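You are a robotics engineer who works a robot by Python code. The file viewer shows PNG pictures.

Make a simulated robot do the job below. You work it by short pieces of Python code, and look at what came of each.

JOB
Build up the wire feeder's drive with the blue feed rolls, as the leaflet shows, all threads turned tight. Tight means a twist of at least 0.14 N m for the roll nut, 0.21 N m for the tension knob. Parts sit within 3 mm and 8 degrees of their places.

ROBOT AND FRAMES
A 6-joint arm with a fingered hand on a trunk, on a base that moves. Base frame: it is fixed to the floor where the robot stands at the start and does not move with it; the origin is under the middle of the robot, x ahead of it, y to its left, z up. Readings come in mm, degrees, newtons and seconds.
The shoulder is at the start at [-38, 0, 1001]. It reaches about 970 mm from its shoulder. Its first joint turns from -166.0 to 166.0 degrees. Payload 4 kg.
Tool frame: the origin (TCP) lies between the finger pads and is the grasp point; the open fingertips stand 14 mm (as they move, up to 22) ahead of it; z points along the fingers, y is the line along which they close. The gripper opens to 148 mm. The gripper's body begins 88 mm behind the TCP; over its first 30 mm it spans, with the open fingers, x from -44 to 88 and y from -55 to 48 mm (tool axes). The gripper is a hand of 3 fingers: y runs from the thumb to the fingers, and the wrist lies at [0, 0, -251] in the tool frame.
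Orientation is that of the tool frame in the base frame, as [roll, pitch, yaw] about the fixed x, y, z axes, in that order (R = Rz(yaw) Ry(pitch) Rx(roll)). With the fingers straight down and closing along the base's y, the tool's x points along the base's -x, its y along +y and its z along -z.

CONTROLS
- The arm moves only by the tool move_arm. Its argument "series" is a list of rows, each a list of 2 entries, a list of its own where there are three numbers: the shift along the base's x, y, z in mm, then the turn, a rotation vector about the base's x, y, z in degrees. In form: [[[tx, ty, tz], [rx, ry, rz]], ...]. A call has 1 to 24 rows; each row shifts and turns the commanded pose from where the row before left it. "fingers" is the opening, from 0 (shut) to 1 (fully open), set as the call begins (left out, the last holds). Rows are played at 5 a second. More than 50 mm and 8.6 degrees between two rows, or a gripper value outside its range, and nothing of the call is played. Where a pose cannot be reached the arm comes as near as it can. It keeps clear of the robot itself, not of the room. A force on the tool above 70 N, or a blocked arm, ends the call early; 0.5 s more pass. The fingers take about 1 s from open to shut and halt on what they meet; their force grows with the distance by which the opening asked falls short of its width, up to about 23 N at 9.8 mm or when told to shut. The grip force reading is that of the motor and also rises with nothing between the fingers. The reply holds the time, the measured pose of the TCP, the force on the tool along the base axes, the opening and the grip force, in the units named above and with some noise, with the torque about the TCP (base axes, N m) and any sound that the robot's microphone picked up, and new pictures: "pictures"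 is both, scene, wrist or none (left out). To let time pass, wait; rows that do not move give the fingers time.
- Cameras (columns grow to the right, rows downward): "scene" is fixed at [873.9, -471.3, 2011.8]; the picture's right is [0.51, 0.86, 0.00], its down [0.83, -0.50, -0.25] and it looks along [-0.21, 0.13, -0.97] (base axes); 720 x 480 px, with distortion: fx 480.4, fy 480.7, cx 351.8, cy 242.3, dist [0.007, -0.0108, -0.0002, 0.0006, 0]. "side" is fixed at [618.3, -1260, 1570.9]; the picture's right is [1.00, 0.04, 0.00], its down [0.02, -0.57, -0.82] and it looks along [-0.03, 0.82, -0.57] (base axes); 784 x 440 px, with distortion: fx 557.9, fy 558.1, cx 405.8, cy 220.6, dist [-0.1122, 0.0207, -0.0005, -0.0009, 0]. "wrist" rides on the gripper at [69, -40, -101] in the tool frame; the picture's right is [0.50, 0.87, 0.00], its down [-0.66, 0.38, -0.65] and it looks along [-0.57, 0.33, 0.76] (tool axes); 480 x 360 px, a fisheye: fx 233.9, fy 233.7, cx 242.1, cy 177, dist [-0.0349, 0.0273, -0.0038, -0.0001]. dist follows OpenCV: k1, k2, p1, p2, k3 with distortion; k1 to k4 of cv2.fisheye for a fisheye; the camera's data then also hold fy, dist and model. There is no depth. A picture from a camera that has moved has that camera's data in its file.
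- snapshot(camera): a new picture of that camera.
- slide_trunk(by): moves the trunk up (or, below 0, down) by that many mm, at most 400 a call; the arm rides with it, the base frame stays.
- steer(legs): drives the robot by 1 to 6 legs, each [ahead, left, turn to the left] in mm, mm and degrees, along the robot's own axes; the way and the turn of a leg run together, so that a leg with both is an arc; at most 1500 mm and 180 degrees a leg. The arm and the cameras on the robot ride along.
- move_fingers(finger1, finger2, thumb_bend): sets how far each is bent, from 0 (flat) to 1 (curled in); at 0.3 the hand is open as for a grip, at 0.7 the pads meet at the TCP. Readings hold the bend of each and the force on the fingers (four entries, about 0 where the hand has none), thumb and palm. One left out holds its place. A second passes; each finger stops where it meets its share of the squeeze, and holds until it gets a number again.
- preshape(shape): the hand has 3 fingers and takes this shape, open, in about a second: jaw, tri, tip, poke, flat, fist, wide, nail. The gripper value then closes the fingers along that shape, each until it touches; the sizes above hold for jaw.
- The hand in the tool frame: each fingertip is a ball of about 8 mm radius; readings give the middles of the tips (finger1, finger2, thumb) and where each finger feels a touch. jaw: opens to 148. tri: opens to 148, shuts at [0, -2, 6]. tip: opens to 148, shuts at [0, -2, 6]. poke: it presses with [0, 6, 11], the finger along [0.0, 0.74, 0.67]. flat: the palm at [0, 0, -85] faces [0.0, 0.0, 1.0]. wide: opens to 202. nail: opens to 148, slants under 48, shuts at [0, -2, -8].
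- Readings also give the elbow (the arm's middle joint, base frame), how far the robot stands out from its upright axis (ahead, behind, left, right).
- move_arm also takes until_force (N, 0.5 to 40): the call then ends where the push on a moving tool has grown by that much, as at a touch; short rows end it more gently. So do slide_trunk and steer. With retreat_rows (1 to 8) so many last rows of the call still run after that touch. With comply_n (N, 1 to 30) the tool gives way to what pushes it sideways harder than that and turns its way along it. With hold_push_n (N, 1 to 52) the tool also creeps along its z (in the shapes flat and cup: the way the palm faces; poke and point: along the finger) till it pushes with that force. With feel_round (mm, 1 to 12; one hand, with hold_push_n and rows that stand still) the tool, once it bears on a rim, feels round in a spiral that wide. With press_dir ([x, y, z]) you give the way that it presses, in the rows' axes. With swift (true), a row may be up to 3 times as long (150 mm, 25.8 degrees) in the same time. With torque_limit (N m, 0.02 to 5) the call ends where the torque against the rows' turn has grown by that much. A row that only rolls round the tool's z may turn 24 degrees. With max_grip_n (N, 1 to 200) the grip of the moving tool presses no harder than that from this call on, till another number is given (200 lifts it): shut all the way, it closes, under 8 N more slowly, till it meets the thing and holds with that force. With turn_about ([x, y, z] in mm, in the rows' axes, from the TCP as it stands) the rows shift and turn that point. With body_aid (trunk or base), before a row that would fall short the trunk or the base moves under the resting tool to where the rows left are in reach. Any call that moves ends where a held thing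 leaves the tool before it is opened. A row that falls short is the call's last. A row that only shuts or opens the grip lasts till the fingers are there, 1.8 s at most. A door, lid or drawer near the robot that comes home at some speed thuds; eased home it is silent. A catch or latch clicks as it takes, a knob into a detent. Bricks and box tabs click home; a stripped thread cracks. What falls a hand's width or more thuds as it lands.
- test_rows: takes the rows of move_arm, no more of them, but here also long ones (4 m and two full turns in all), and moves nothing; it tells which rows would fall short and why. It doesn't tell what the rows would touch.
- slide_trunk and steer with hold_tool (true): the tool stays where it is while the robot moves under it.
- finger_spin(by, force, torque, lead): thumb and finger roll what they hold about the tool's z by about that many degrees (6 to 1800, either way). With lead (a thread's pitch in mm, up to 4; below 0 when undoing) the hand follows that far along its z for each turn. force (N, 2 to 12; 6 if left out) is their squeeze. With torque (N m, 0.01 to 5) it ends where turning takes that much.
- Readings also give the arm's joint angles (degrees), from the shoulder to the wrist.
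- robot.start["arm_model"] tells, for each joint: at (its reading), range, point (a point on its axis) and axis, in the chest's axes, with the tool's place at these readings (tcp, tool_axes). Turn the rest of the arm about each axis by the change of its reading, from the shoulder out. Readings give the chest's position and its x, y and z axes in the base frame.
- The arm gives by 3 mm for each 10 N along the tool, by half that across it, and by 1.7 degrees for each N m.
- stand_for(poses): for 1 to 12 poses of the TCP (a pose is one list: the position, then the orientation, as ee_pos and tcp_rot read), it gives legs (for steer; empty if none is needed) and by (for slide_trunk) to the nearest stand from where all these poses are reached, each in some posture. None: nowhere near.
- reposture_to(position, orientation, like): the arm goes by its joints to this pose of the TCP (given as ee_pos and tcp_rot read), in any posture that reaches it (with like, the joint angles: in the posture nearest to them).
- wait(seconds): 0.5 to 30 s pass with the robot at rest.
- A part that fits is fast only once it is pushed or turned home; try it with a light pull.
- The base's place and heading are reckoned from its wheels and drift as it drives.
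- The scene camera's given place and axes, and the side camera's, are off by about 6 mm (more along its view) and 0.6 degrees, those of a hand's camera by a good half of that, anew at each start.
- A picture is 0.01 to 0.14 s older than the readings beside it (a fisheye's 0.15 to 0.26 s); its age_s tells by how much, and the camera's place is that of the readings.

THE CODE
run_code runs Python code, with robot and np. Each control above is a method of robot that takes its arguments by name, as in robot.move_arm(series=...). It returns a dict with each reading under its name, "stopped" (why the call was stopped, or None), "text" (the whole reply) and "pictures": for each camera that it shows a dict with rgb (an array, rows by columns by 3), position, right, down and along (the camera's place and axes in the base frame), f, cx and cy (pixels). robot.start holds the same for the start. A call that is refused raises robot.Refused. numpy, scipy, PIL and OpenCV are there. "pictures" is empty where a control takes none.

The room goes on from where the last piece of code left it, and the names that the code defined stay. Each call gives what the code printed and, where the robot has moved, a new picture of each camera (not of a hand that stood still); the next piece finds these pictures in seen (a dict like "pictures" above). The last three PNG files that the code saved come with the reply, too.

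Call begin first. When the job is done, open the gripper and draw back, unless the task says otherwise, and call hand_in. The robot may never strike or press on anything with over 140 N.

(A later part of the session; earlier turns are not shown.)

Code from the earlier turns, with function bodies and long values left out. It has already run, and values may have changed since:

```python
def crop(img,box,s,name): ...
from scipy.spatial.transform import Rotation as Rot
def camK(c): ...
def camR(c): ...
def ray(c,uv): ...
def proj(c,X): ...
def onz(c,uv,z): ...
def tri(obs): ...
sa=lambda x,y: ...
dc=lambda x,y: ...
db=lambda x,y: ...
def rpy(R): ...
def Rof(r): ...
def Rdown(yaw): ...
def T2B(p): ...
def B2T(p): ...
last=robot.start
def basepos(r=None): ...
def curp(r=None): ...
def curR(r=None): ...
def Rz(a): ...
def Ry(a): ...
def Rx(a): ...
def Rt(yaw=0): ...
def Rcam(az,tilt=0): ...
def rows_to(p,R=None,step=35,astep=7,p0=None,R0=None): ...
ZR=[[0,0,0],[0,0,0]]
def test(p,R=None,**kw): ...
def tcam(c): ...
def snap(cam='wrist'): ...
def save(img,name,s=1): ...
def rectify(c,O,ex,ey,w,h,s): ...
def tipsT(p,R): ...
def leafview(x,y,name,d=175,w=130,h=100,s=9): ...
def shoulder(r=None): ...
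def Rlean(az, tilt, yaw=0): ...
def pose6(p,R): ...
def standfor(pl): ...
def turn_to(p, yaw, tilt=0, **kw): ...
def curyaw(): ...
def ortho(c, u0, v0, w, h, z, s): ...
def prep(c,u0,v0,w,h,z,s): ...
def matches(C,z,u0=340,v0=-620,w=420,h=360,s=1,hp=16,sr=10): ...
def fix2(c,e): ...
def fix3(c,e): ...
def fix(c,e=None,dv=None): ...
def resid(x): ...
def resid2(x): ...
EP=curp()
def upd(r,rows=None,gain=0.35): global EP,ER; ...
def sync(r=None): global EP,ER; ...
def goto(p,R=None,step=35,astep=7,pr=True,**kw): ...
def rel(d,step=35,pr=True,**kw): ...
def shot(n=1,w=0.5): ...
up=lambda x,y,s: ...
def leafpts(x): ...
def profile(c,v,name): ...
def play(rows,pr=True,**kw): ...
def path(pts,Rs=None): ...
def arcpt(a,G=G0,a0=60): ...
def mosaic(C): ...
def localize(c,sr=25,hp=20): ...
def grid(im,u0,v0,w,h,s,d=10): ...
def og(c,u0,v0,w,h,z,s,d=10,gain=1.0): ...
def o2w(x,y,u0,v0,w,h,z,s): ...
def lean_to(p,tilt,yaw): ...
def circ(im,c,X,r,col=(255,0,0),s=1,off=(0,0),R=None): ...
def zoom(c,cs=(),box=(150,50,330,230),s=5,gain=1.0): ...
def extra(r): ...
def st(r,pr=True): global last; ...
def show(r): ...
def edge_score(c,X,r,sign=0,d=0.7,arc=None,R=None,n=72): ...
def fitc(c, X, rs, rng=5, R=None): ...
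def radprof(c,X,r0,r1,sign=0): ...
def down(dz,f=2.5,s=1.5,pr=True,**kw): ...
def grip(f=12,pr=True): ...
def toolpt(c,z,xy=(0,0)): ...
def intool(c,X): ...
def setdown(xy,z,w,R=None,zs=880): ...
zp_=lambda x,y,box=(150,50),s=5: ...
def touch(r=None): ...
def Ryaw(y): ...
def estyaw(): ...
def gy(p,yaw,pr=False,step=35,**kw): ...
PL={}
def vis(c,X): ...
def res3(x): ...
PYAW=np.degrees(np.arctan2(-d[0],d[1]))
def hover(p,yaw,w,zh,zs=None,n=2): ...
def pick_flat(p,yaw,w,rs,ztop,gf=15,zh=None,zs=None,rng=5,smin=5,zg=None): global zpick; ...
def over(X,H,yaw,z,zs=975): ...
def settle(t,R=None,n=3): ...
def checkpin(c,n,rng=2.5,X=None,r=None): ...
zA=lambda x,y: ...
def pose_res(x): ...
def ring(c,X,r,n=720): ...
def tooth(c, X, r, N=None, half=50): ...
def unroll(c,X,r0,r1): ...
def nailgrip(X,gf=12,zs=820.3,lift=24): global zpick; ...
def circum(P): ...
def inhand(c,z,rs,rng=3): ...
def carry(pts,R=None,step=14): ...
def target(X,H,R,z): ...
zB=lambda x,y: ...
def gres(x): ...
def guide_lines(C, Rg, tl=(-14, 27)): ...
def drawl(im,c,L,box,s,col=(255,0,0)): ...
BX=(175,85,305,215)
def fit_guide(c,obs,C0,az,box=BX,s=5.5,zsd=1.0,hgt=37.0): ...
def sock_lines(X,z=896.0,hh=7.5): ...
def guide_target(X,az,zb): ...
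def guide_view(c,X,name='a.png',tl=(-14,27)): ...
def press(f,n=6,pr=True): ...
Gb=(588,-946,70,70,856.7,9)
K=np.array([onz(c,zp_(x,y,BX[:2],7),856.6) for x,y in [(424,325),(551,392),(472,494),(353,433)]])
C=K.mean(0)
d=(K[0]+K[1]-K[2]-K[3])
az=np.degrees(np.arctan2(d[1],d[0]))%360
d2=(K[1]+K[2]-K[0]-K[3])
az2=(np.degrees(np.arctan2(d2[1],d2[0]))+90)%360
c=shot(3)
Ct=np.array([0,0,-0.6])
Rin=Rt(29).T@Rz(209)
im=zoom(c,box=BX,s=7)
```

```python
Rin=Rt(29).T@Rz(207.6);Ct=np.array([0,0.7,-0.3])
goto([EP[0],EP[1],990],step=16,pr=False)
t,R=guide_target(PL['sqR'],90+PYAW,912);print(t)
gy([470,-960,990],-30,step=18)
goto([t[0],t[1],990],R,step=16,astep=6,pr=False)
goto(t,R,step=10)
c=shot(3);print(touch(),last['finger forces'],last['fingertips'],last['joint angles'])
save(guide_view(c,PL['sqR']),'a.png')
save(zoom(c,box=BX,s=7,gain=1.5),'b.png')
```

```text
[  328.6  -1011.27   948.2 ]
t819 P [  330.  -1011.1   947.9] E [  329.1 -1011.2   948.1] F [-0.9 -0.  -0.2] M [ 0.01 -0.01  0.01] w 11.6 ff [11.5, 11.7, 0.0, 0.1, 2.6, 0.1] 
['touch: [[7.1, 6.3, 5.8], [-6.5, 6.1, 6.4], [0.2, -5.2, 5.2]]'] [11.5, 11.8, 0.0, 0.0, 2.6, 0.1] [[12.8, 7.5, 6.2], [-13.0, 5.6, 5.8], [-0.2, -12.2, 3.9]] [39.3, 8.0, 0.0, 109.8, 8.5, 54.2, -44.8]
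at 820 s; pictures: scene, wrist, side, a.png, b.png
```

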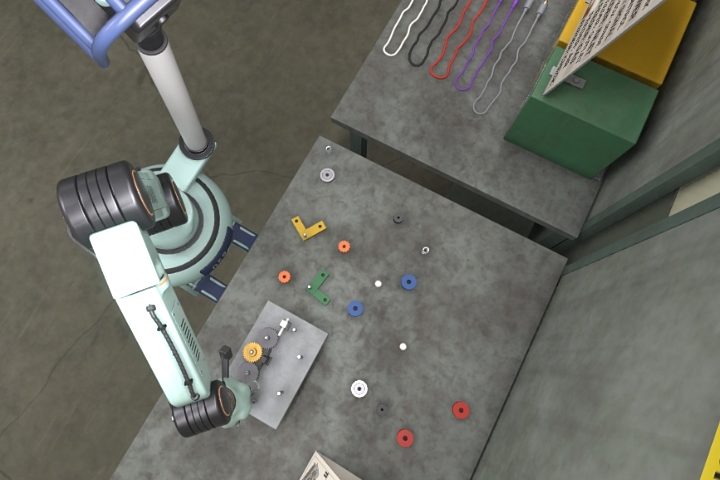

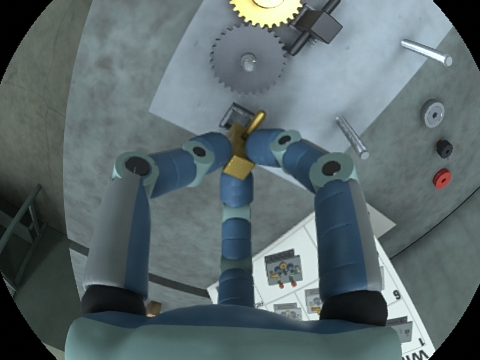

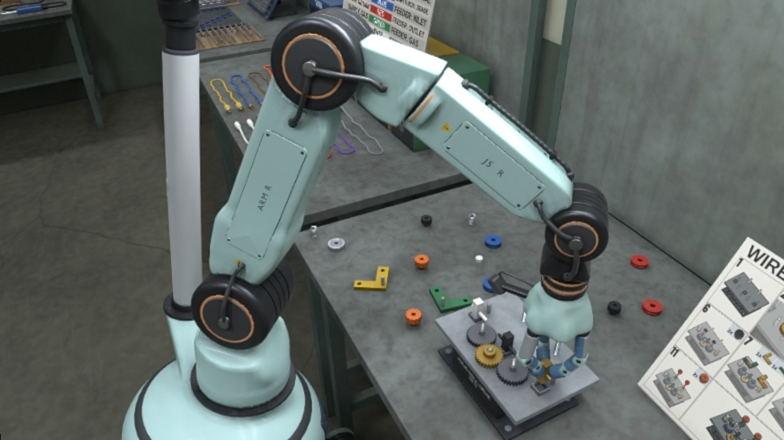

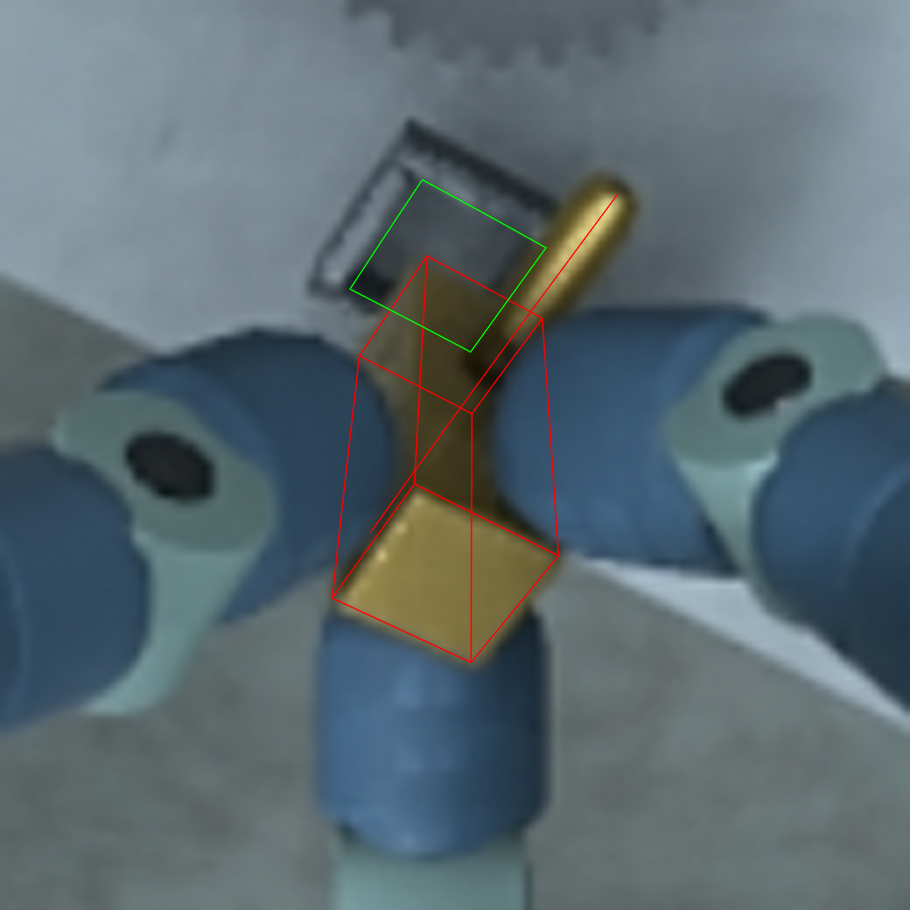

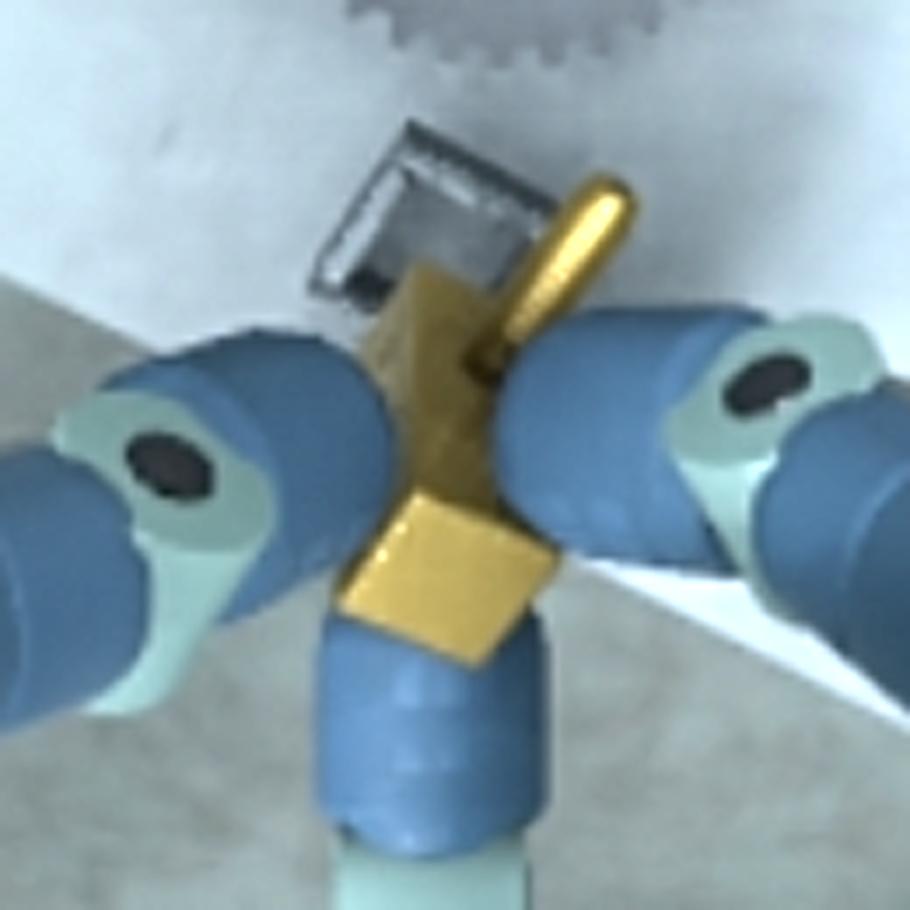

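```python
h=6.65
obs=[([h,-h,0],(417,487)),([h,h,0],(560,560)),([-h,h,0],(476,668)),([-h,-h,0],(333,603)),([h,-h,-36.5],(420,260)),([27,0,-21],(610,190))]
# check the handedness
for m,uv in obs: print(m,uv,((proj(c,c['p']+c['R']@(Ct+Rin@np.array(m)))+.5-np.array(BX[:2]))*7).round())
box=(150,0,480,200);s=3
im=zoom(c,[(PL['shR'],3),(PL['shM'],3),(PL['rodR'],3),(PL['rodL'],3),(np.r_[PL['shR'][:2],898.5],4.7),(np.r_[PL['shR'][:2],898.5],25),(np.r_[PL['rodR'][:2],888.4],3)],box=box,s=s)
drawl(im,c,sock_lines(PL['sqR'],896,7.5),box,s,(0,255,0));drawl(im,c,sock_lines(PL['sqR'],888.4,10),box,s,(0,255,255))
save(im,'a.png')
save(og(c,329.3,-1011.25,50,50,895,16,d=5,gain=1.5),'b.png')
```

```text
[6.65, -6.65, 0] (417, 487) [561. 555.]
[6.65, 6.65, 0] (560, 560) [414. 482.]
[-6.65, 6.65, 0] (476, 668) [330. 599.]
[-6.65, -6.65, 0] (333, 603) [472. 664.]
[6.65, -6.65, -36.5] (420, 260) [545. 325.]
[27, 0, -21] (610, 190) [619. 199.]
at 820 s; pictures: a.png, b.png
```

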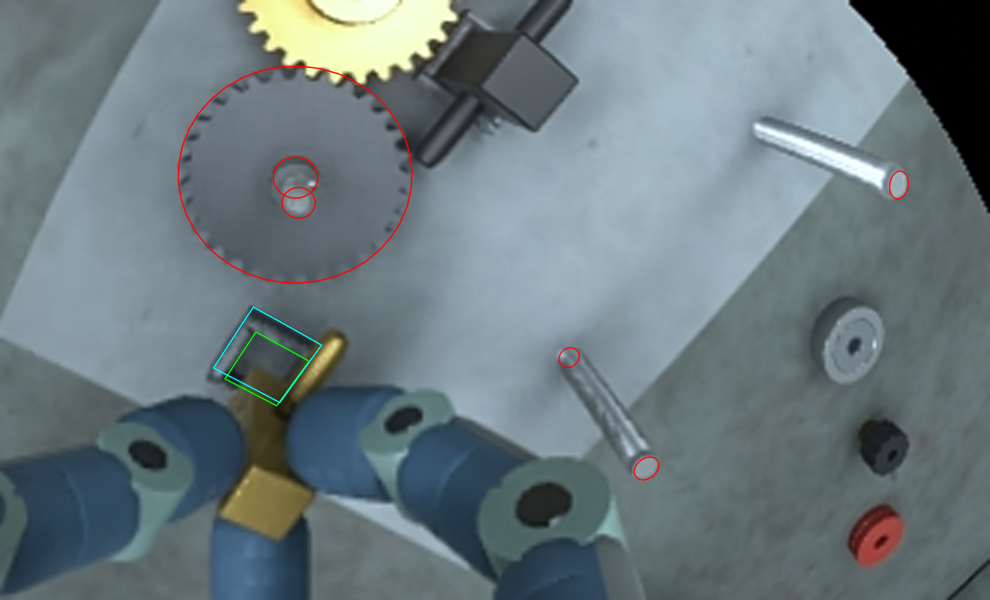

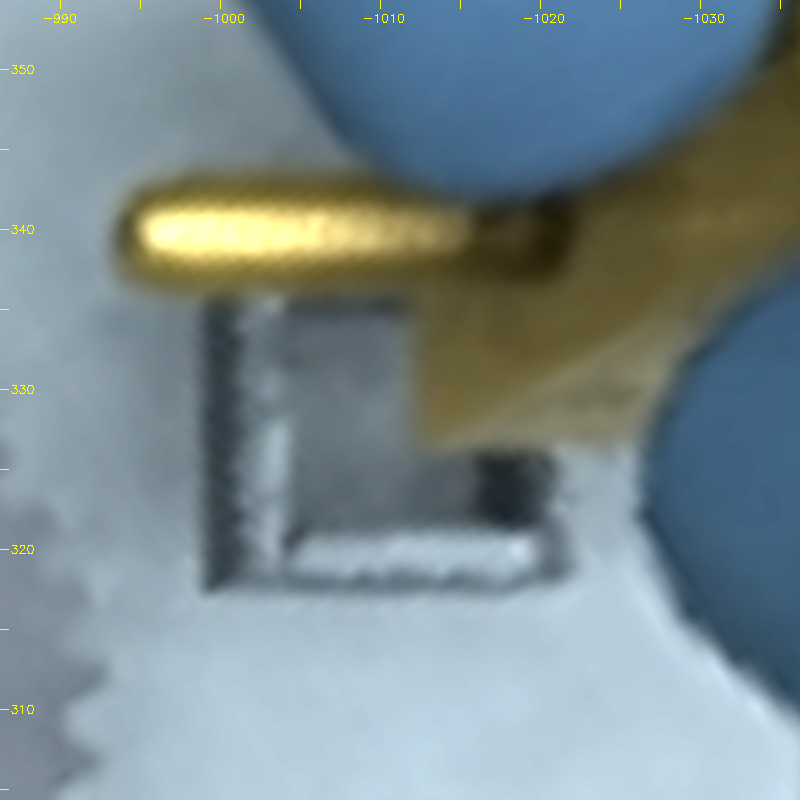

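```python
obs=[([h,h,0],(417,487)),([h,-h,0],(560,560)),([-h,-h,0],(476,668)),([-h,h,0],(333,603)),([h,h,-36.5],(420,260))]
Ct,Rin=fit_guide(c,obs,c['p']+c['R']@Ct,90.3,s=7,zsd=0.1,hgt=36.5)
X=np.array([328.7,-1011.4,0])
t,R=guide_target(X,90+PYAW,900);print(t,Rot.from_matrix(R@Rt(-90).T).as_rotvec(degrees=True))
goto(t,R,step=4,pr=False);c=shot(3);save(guide_view(c,X),'a.png')
```

```text
fit [ 0.46 -0.29  0.    0.3   1.45  0.03] res 1.4 top [-0.3   1.16 -0.3 ] bottom [-0.11  0.22 36.19]
[  327.54 -1011.14   936.17] [-0.28 -1.48  1.74]
at 821 s; pictures: scene, wrist, side, a.png
```

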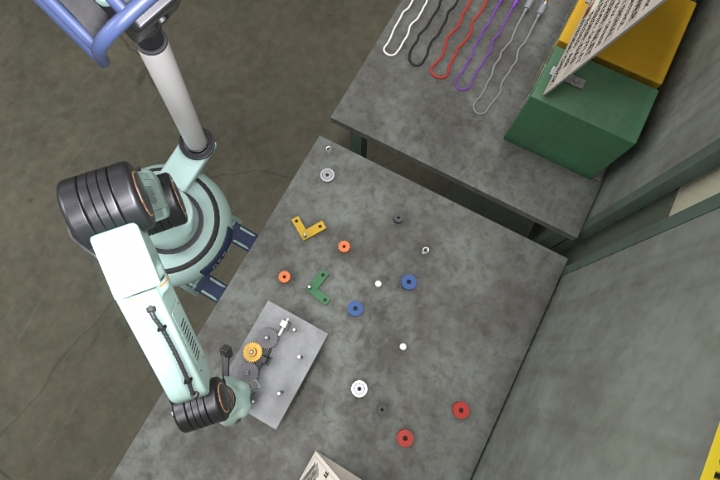

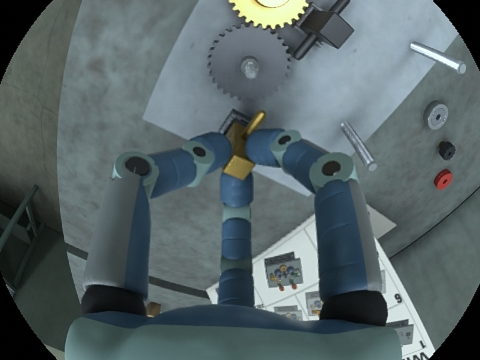

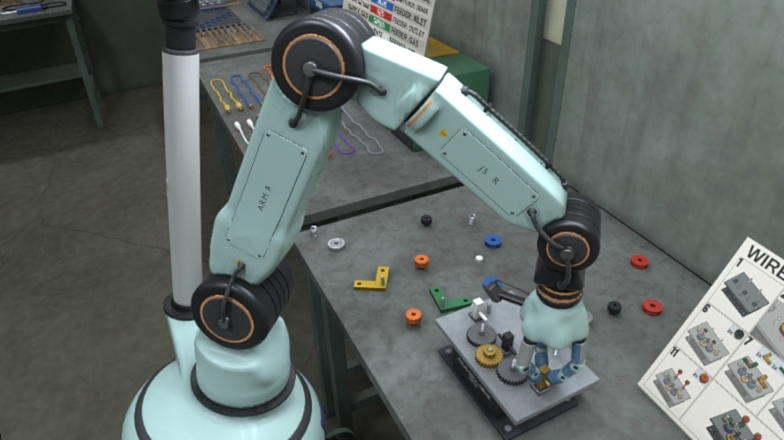

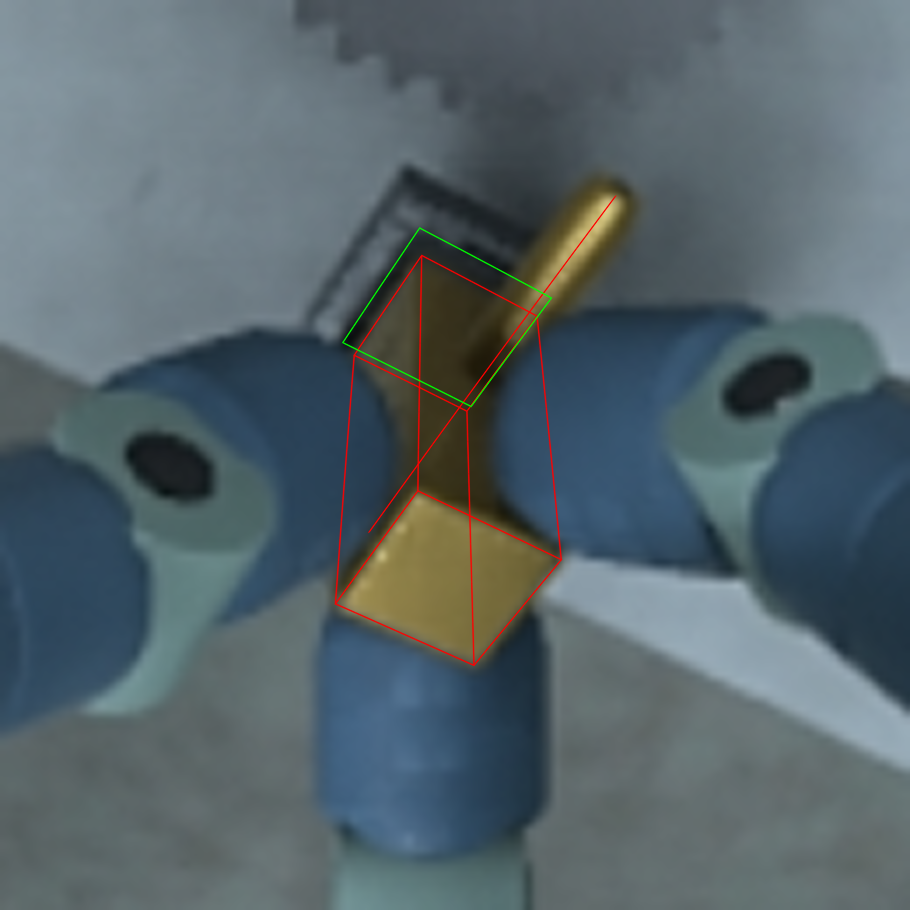

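```python
r=play([[[0,0,-0.8],[0,0,0]]]*20,until_force=4,comply_n=2)
c=shot(2);print(touch(),c['p']);save(guide_view(c,X),'a.png')
```

```text
t825 P [  327.7 -1011.1   924.6] E [  327.6 -1011.5   924.6] F [ 0.5 -0.2  1.1] M [ 0.02 -0.05 -0.01] w 12.9 ff [9.3, 9.5, 0.0, 0.0, 7.0, 0.0] ["stopped in row 17: the force on the tool changed by as much as was asked; the commanded pose now lies on the row's line, as far along as the tool got"]
['touch: [[7.7, 5.0, 4.8], [-6.0, 5.1, 6.6], [-0.2, -5.4, 5.1]]'] [  327.62 -1011.47   924.6 ]
at 826 s; pictures: scene, wrist, side, a.png
```

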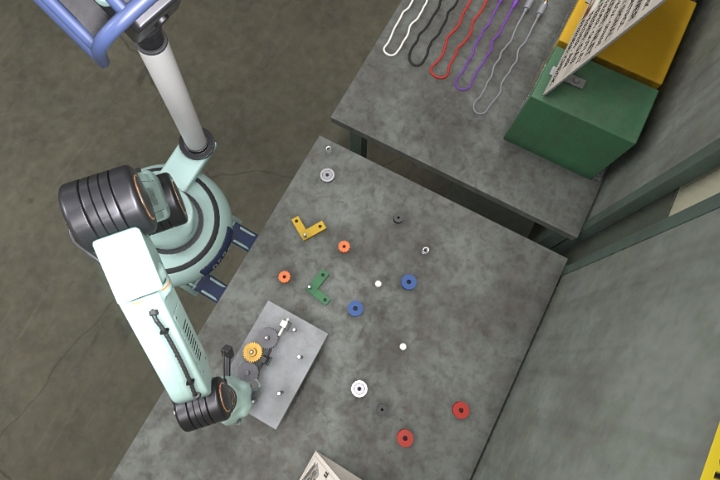

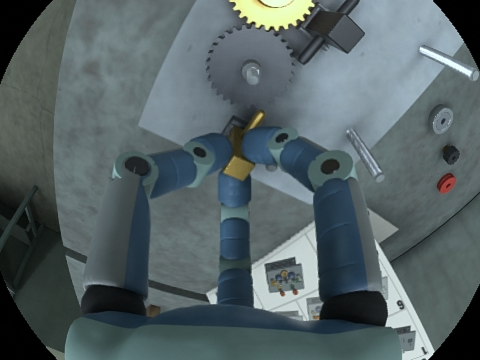

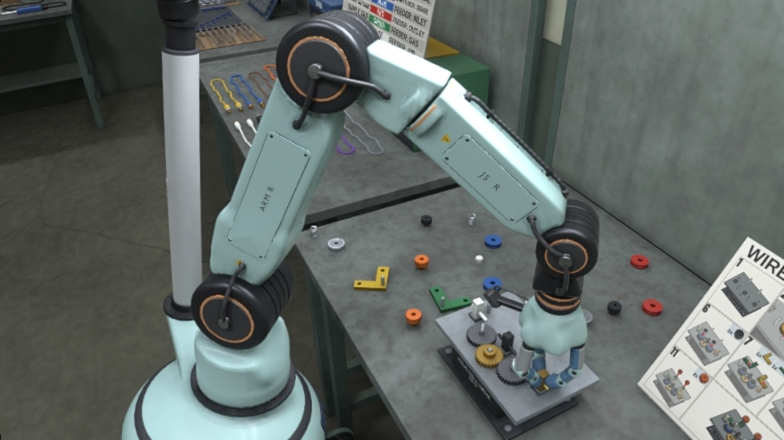

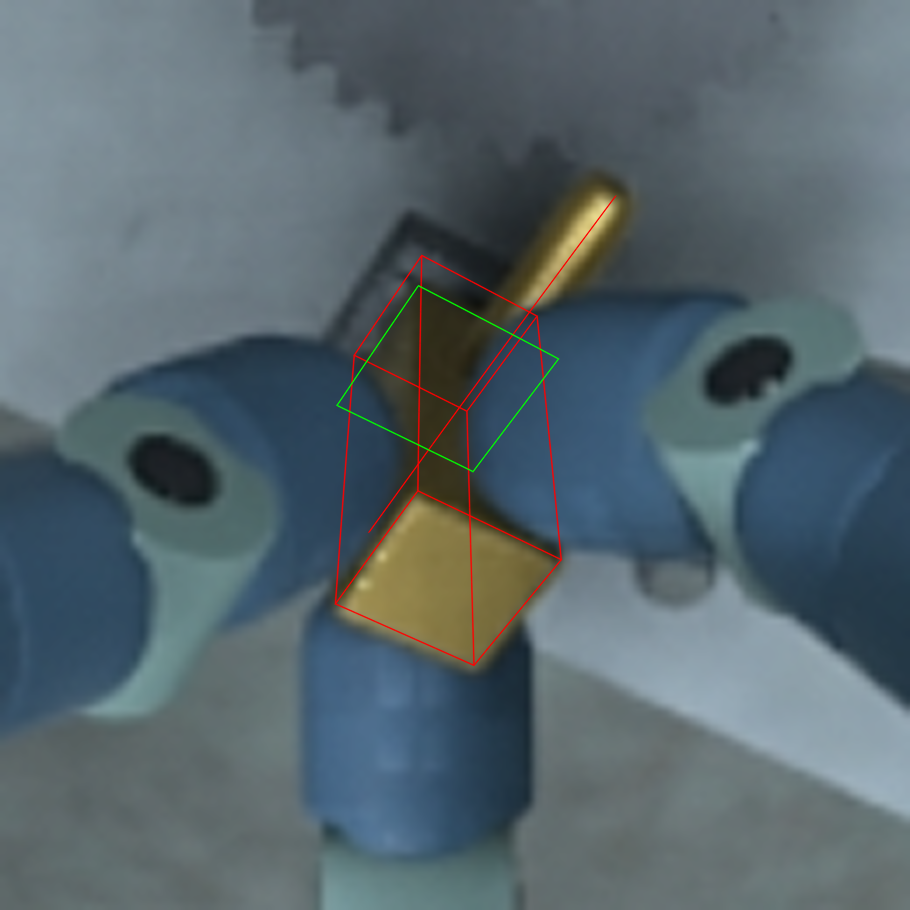

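```python
press(8);rel([0,0,2.5],pr=False)
play([ZR]*3,fingers=26/148,pr=False)
rel([0,0,30],step=6,pr=False)
goto([345,-960,985],Rt(-90),step=20,pr=False,fingers=0.7)
c=shot(3);save(c['rgb'],'a.png',2)
im=og(c,345,-925,260,140,904.5,4);save(im,'b.png')
```

```text
t827 P [  327.3 -1010.9   924.8] E [  327.6 -1011.5   923. ] F [-0.8  0.5  5.4] M [ 0.02 -0.01  0.  ] w 12.9 ff [9.9, 9.8, 0.0, 0.0, 7.4, 0.1] 
    []
at 832 s; pictures: scene, wrist, side, a.png, b.png
```

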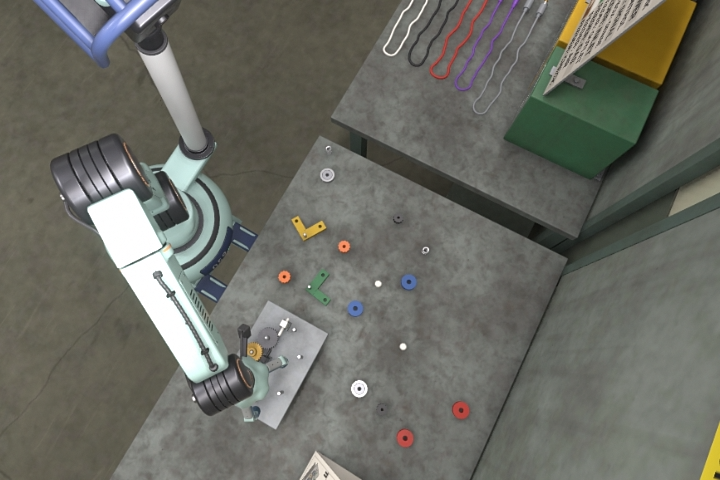

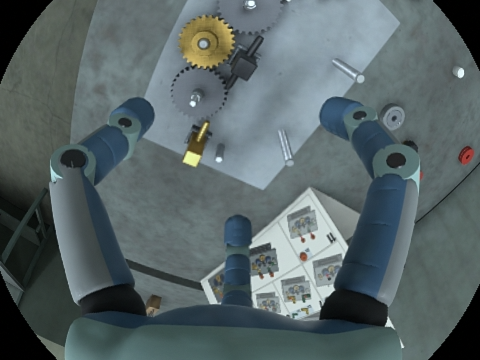

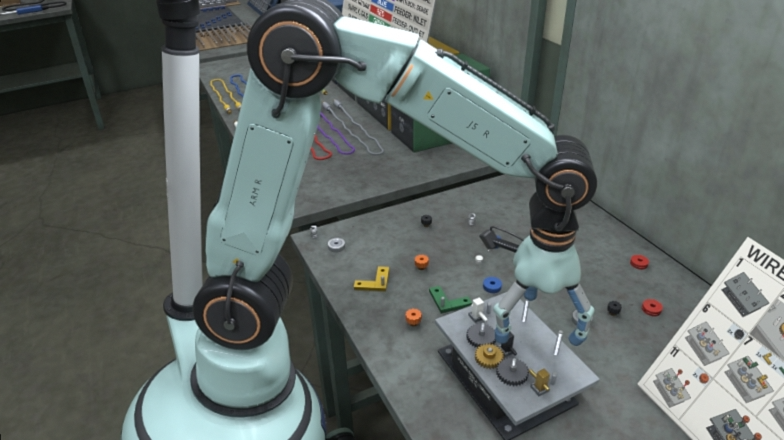

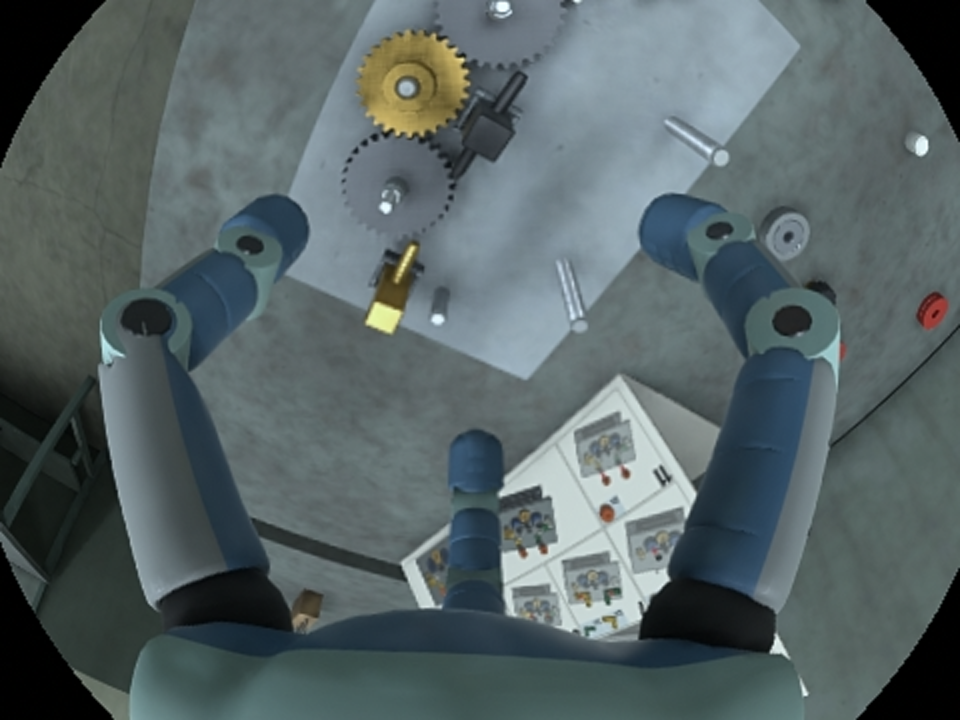

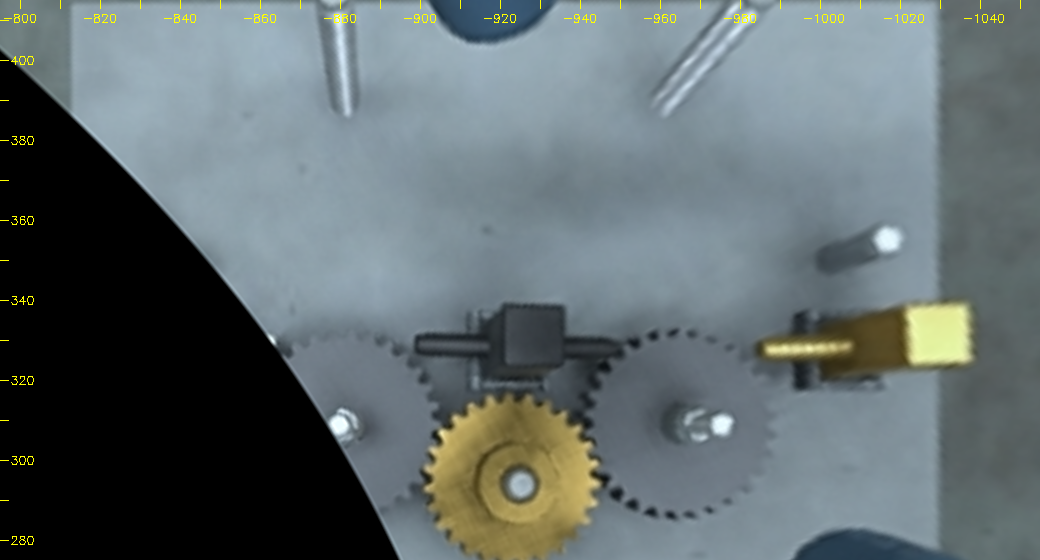

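```python
c=hover([443,-720],-20,52,858,zs=985,n=3)
X,s=fitc(c,[443,-720,831],[(18.7,0),(5.2,0)],rng=6);print(X,s,radprof(c,X,3,22))
save(zoom(c,[(X,18.7),(X,5.2)],s=5,gain=1.4),'a.png')
```

```text
[ 446.37 -719.28  831.  ] 13.89 [(np.float64(5.4), np.float32(6.9)), (np.float64(18.8), np.float32(5.3))]
at 837 s; pictures: scene, wrist, side, a.png
```

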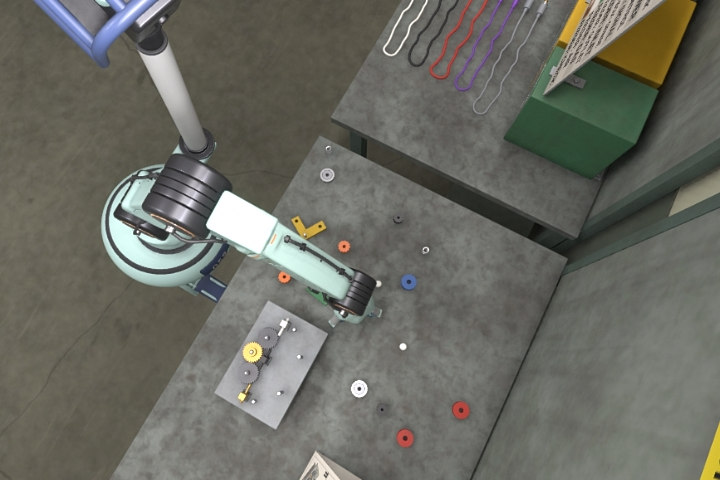

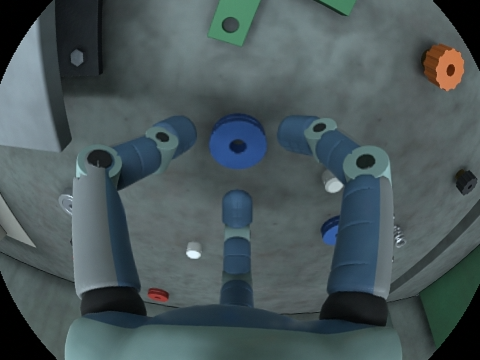

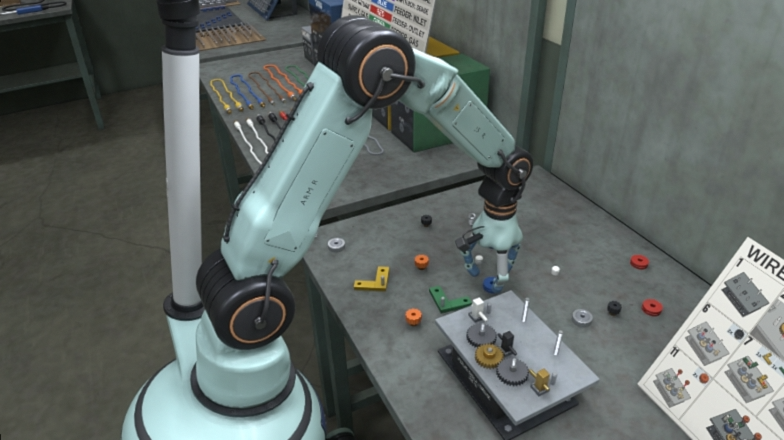

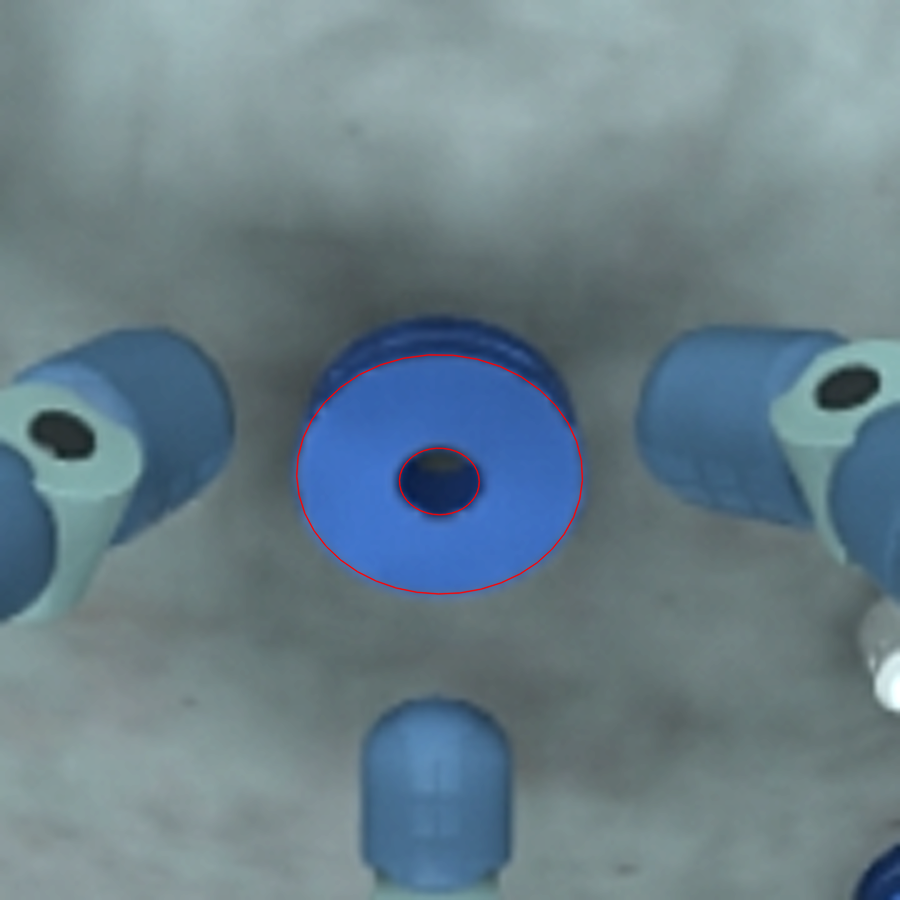

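```python
cr1=c
for zt in (829,830,831,832,833):
    Xz,s=fitc(c,[446.4,-719.3,zt],[(18.8,0),(5.3,0)],rng=3)
    print(zt,Xz,s,round(edge_score(c,np.r_[Xz[:2],820.5],18.8,arc=(150,230)),2))
RB=[(18.8,0),(5.3,0)]
H=pick_flat([446.4,-719.3],-20,50,RB,831,gf=13,zh=853)
```

```text
829 [ 447.59 -719.13  829.  ] 13.71 4.08
830 [ 447.03 -719.13  830.  ] 13.89 3.82
831 [ 446.4  -719.22  831.  ] 14.0 5.03
832 [ 445.85 -719.3   832.  ] 14.01 5.08
833 [ 445.27 -719.47  833.  ] 13.96 4.09
found [ 446.15 -718.97  831.  ] 14.18
t842 P [ 447.2 -719.7  835.5] E [ 446.1 -718.8  835.5] F [-0.4 -0.   0.5] M [0.02 0.06 0.01] w 50.1 ff [0.5, 0.3, 0.1, 0.1, 0.0, 0.0] ["stopped in row 6: the force on the tool changed by as much as was asked; the commanded pose now lies on the row's line, as far along as the tool got"]
grip w 32.9 g 9.1 ff [7.4, 8.1, 0.0, 0.1, 8.1, 0.0] tips [[20.7, 12.2, 5.3], [-20.2, 12.3, 5.9], [0.2, -23.4, 5.2]] F [-0.  -0.1  0.3]
zpick 836.0 in hand [-0.85  0.5   5.02] 11.54 [10.4, 11.6, 0.1, 0.1, 11.7, 0.0] [[20.7, 12.2, 5.3], [-19.5, 11.0, 6.2], [0.2, -23.4, 5.2]] ['touch: [[16.1, 10.6, 5.1], [-16.2, 9.1, 6.2], [-0.4, -18.5, 6.5]]']
at 847 s; pictures: scene, wrist, side, a.png
```

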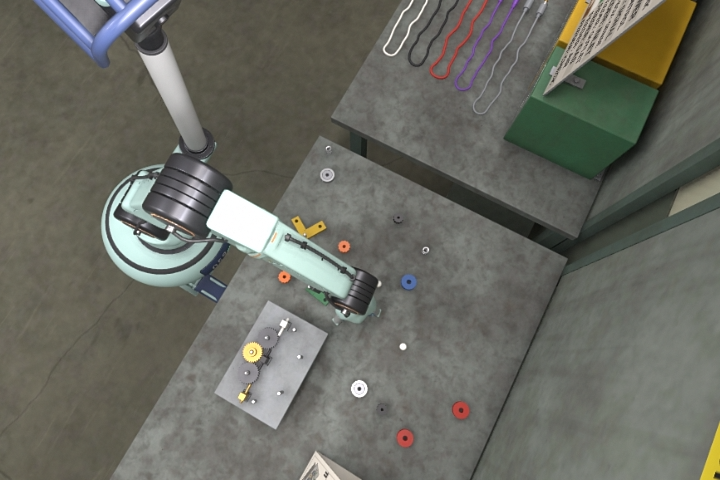

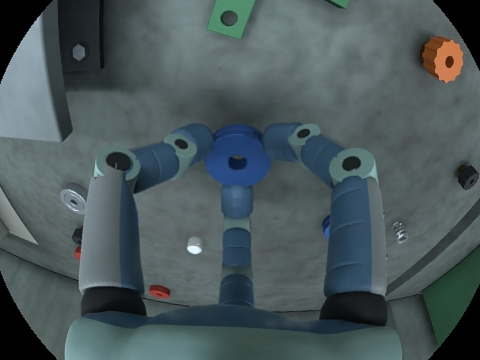

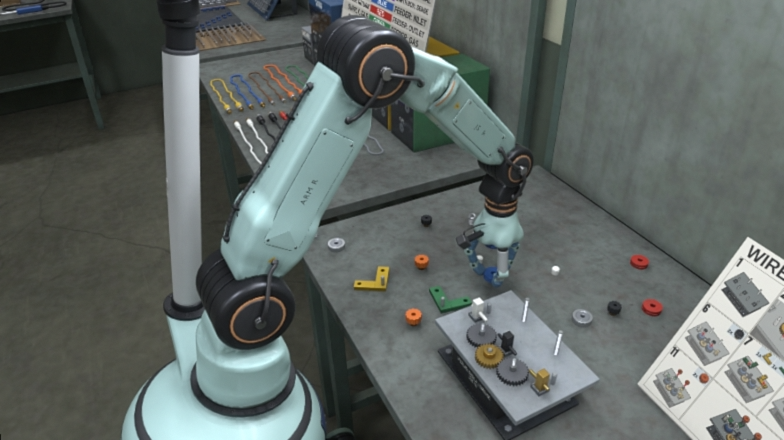

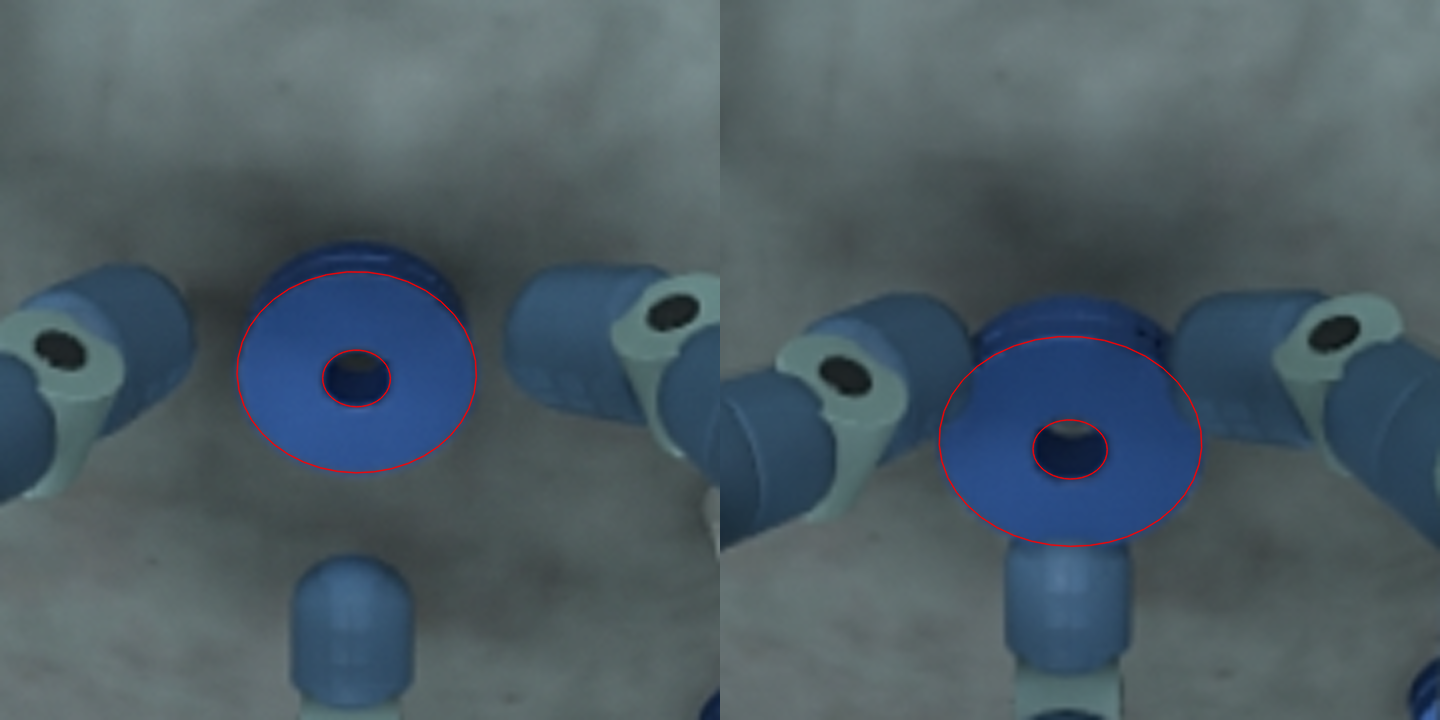

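```python
H=np.array([-0.4,0.25,4.3])
t=target(PL['shR'],H,Rt(-20),946)
ok=carry([[EP[0],EP[1],980],[t[0],t[1],980],t],Rt(-20),step=16)
c=shot(3);print(touch(),last['finger forces'])
H,Xh=inhand(c,4.3,RB)
box=(130,30,350,230)
im=zoom(c,[(Xh,18.8),(Xh,5.3),(PL['shR'],3,(0,255,0)),(PL['shM'],3,(0,255,0)),(np.r_[PL['shR'][:2],898.5],24.5,(0,255,0))],box=box,s=4,gain=1.4);save(im,'a.png')
```

```text
['touch: [[16.3, 9.8, 5.1], [-16.3, 8.5, 6.3], [0.4, -17.7, 6.4]]'] [10.8, 11.7, 0.0, 0.1, 12.8, 0.1]
in hand [-0.12  0.4   4.3 ] score 14.4 tips centre [ 0.95 -0.13] 23.282514427564635
at 854 s; pictures: scene, wrist, side, a.png
```

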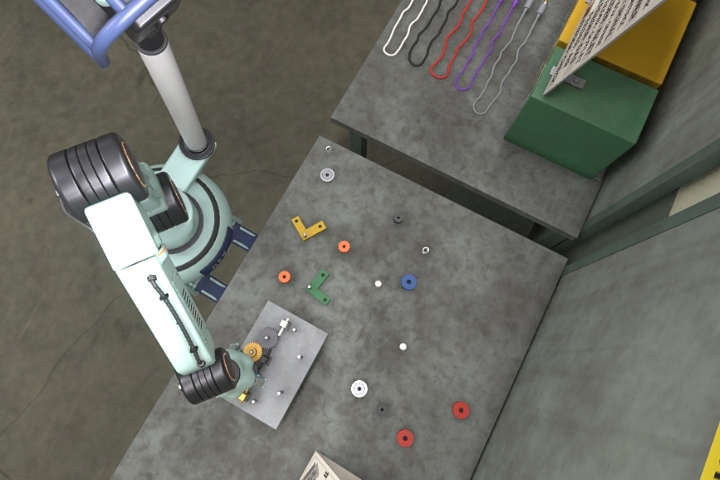

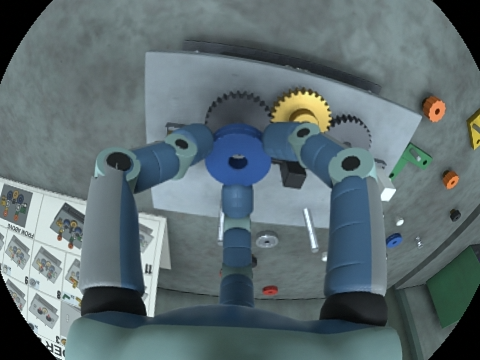

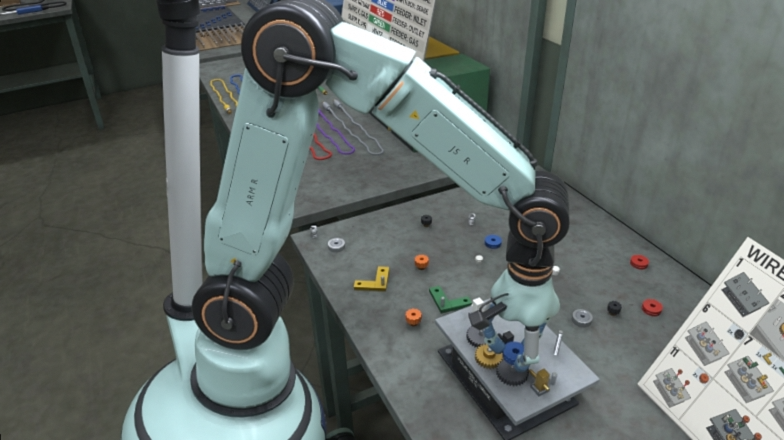

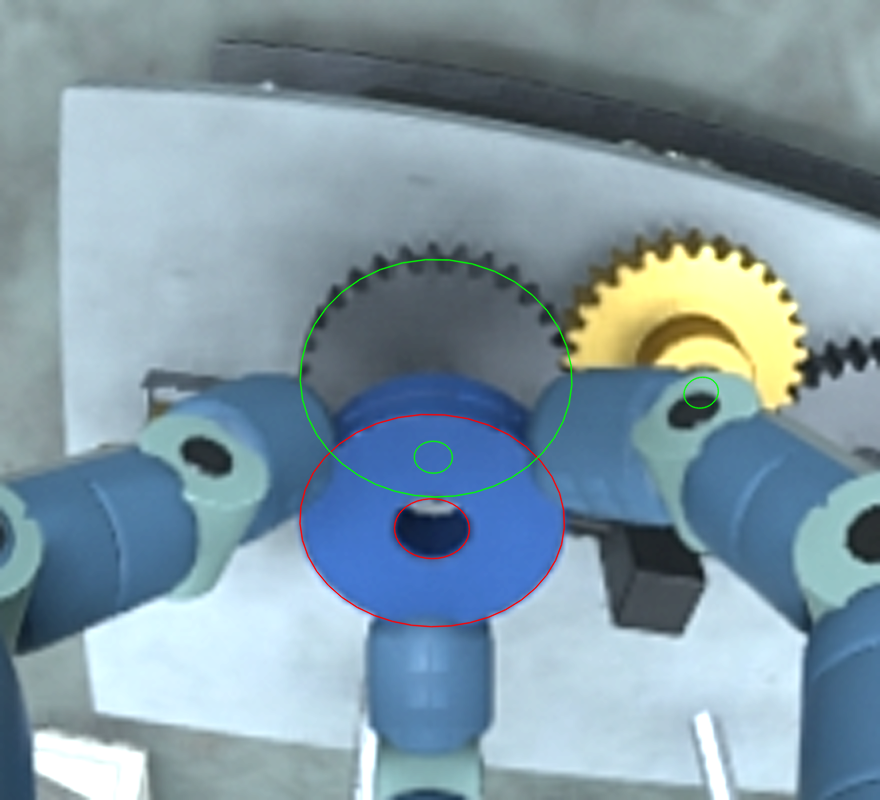

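```python
t=target(PL['shR'],H,Rt(-20),941);goto(t,Rt(-20),step=4,pr=False)
r=play([[[0,0,-1.2],[0,0,0]]]*24,until_force=3.5,comply_n=2)
c=shot(2);print(touch(),c['p'])
im=zoom(c,[(np.r_[PL['shR'][:2],910],18.8,(0,255,0)),(PL['shR'],3,(0,255,0))],box=box,s=4,gain=1.4);save(im,'a.png')
```

```text
t860 P [ 308.6 -967.2  914.5] E [ 308.6 -966.3  914.5] F [0.9 0.6 0.3] M [-0.03 -0.02  0.04] w 31.7 ff [11.8, 12.9, 0.1, 0.1, 12.2, 0.0] ["stopped in row 24: the force on the tool changed by as much as was asked; the commanded pose now lies on the row's line, as far along as the tool got"]
['touch: [[16.4, 9.5, 6.0], [-14.9, 8.6, 5.6], [0.1, -18.1, 5.9]]'] [ 308.57 -966.32  914.5 ]
at 861 s; pictures: scene, wrist, side, a.png
```

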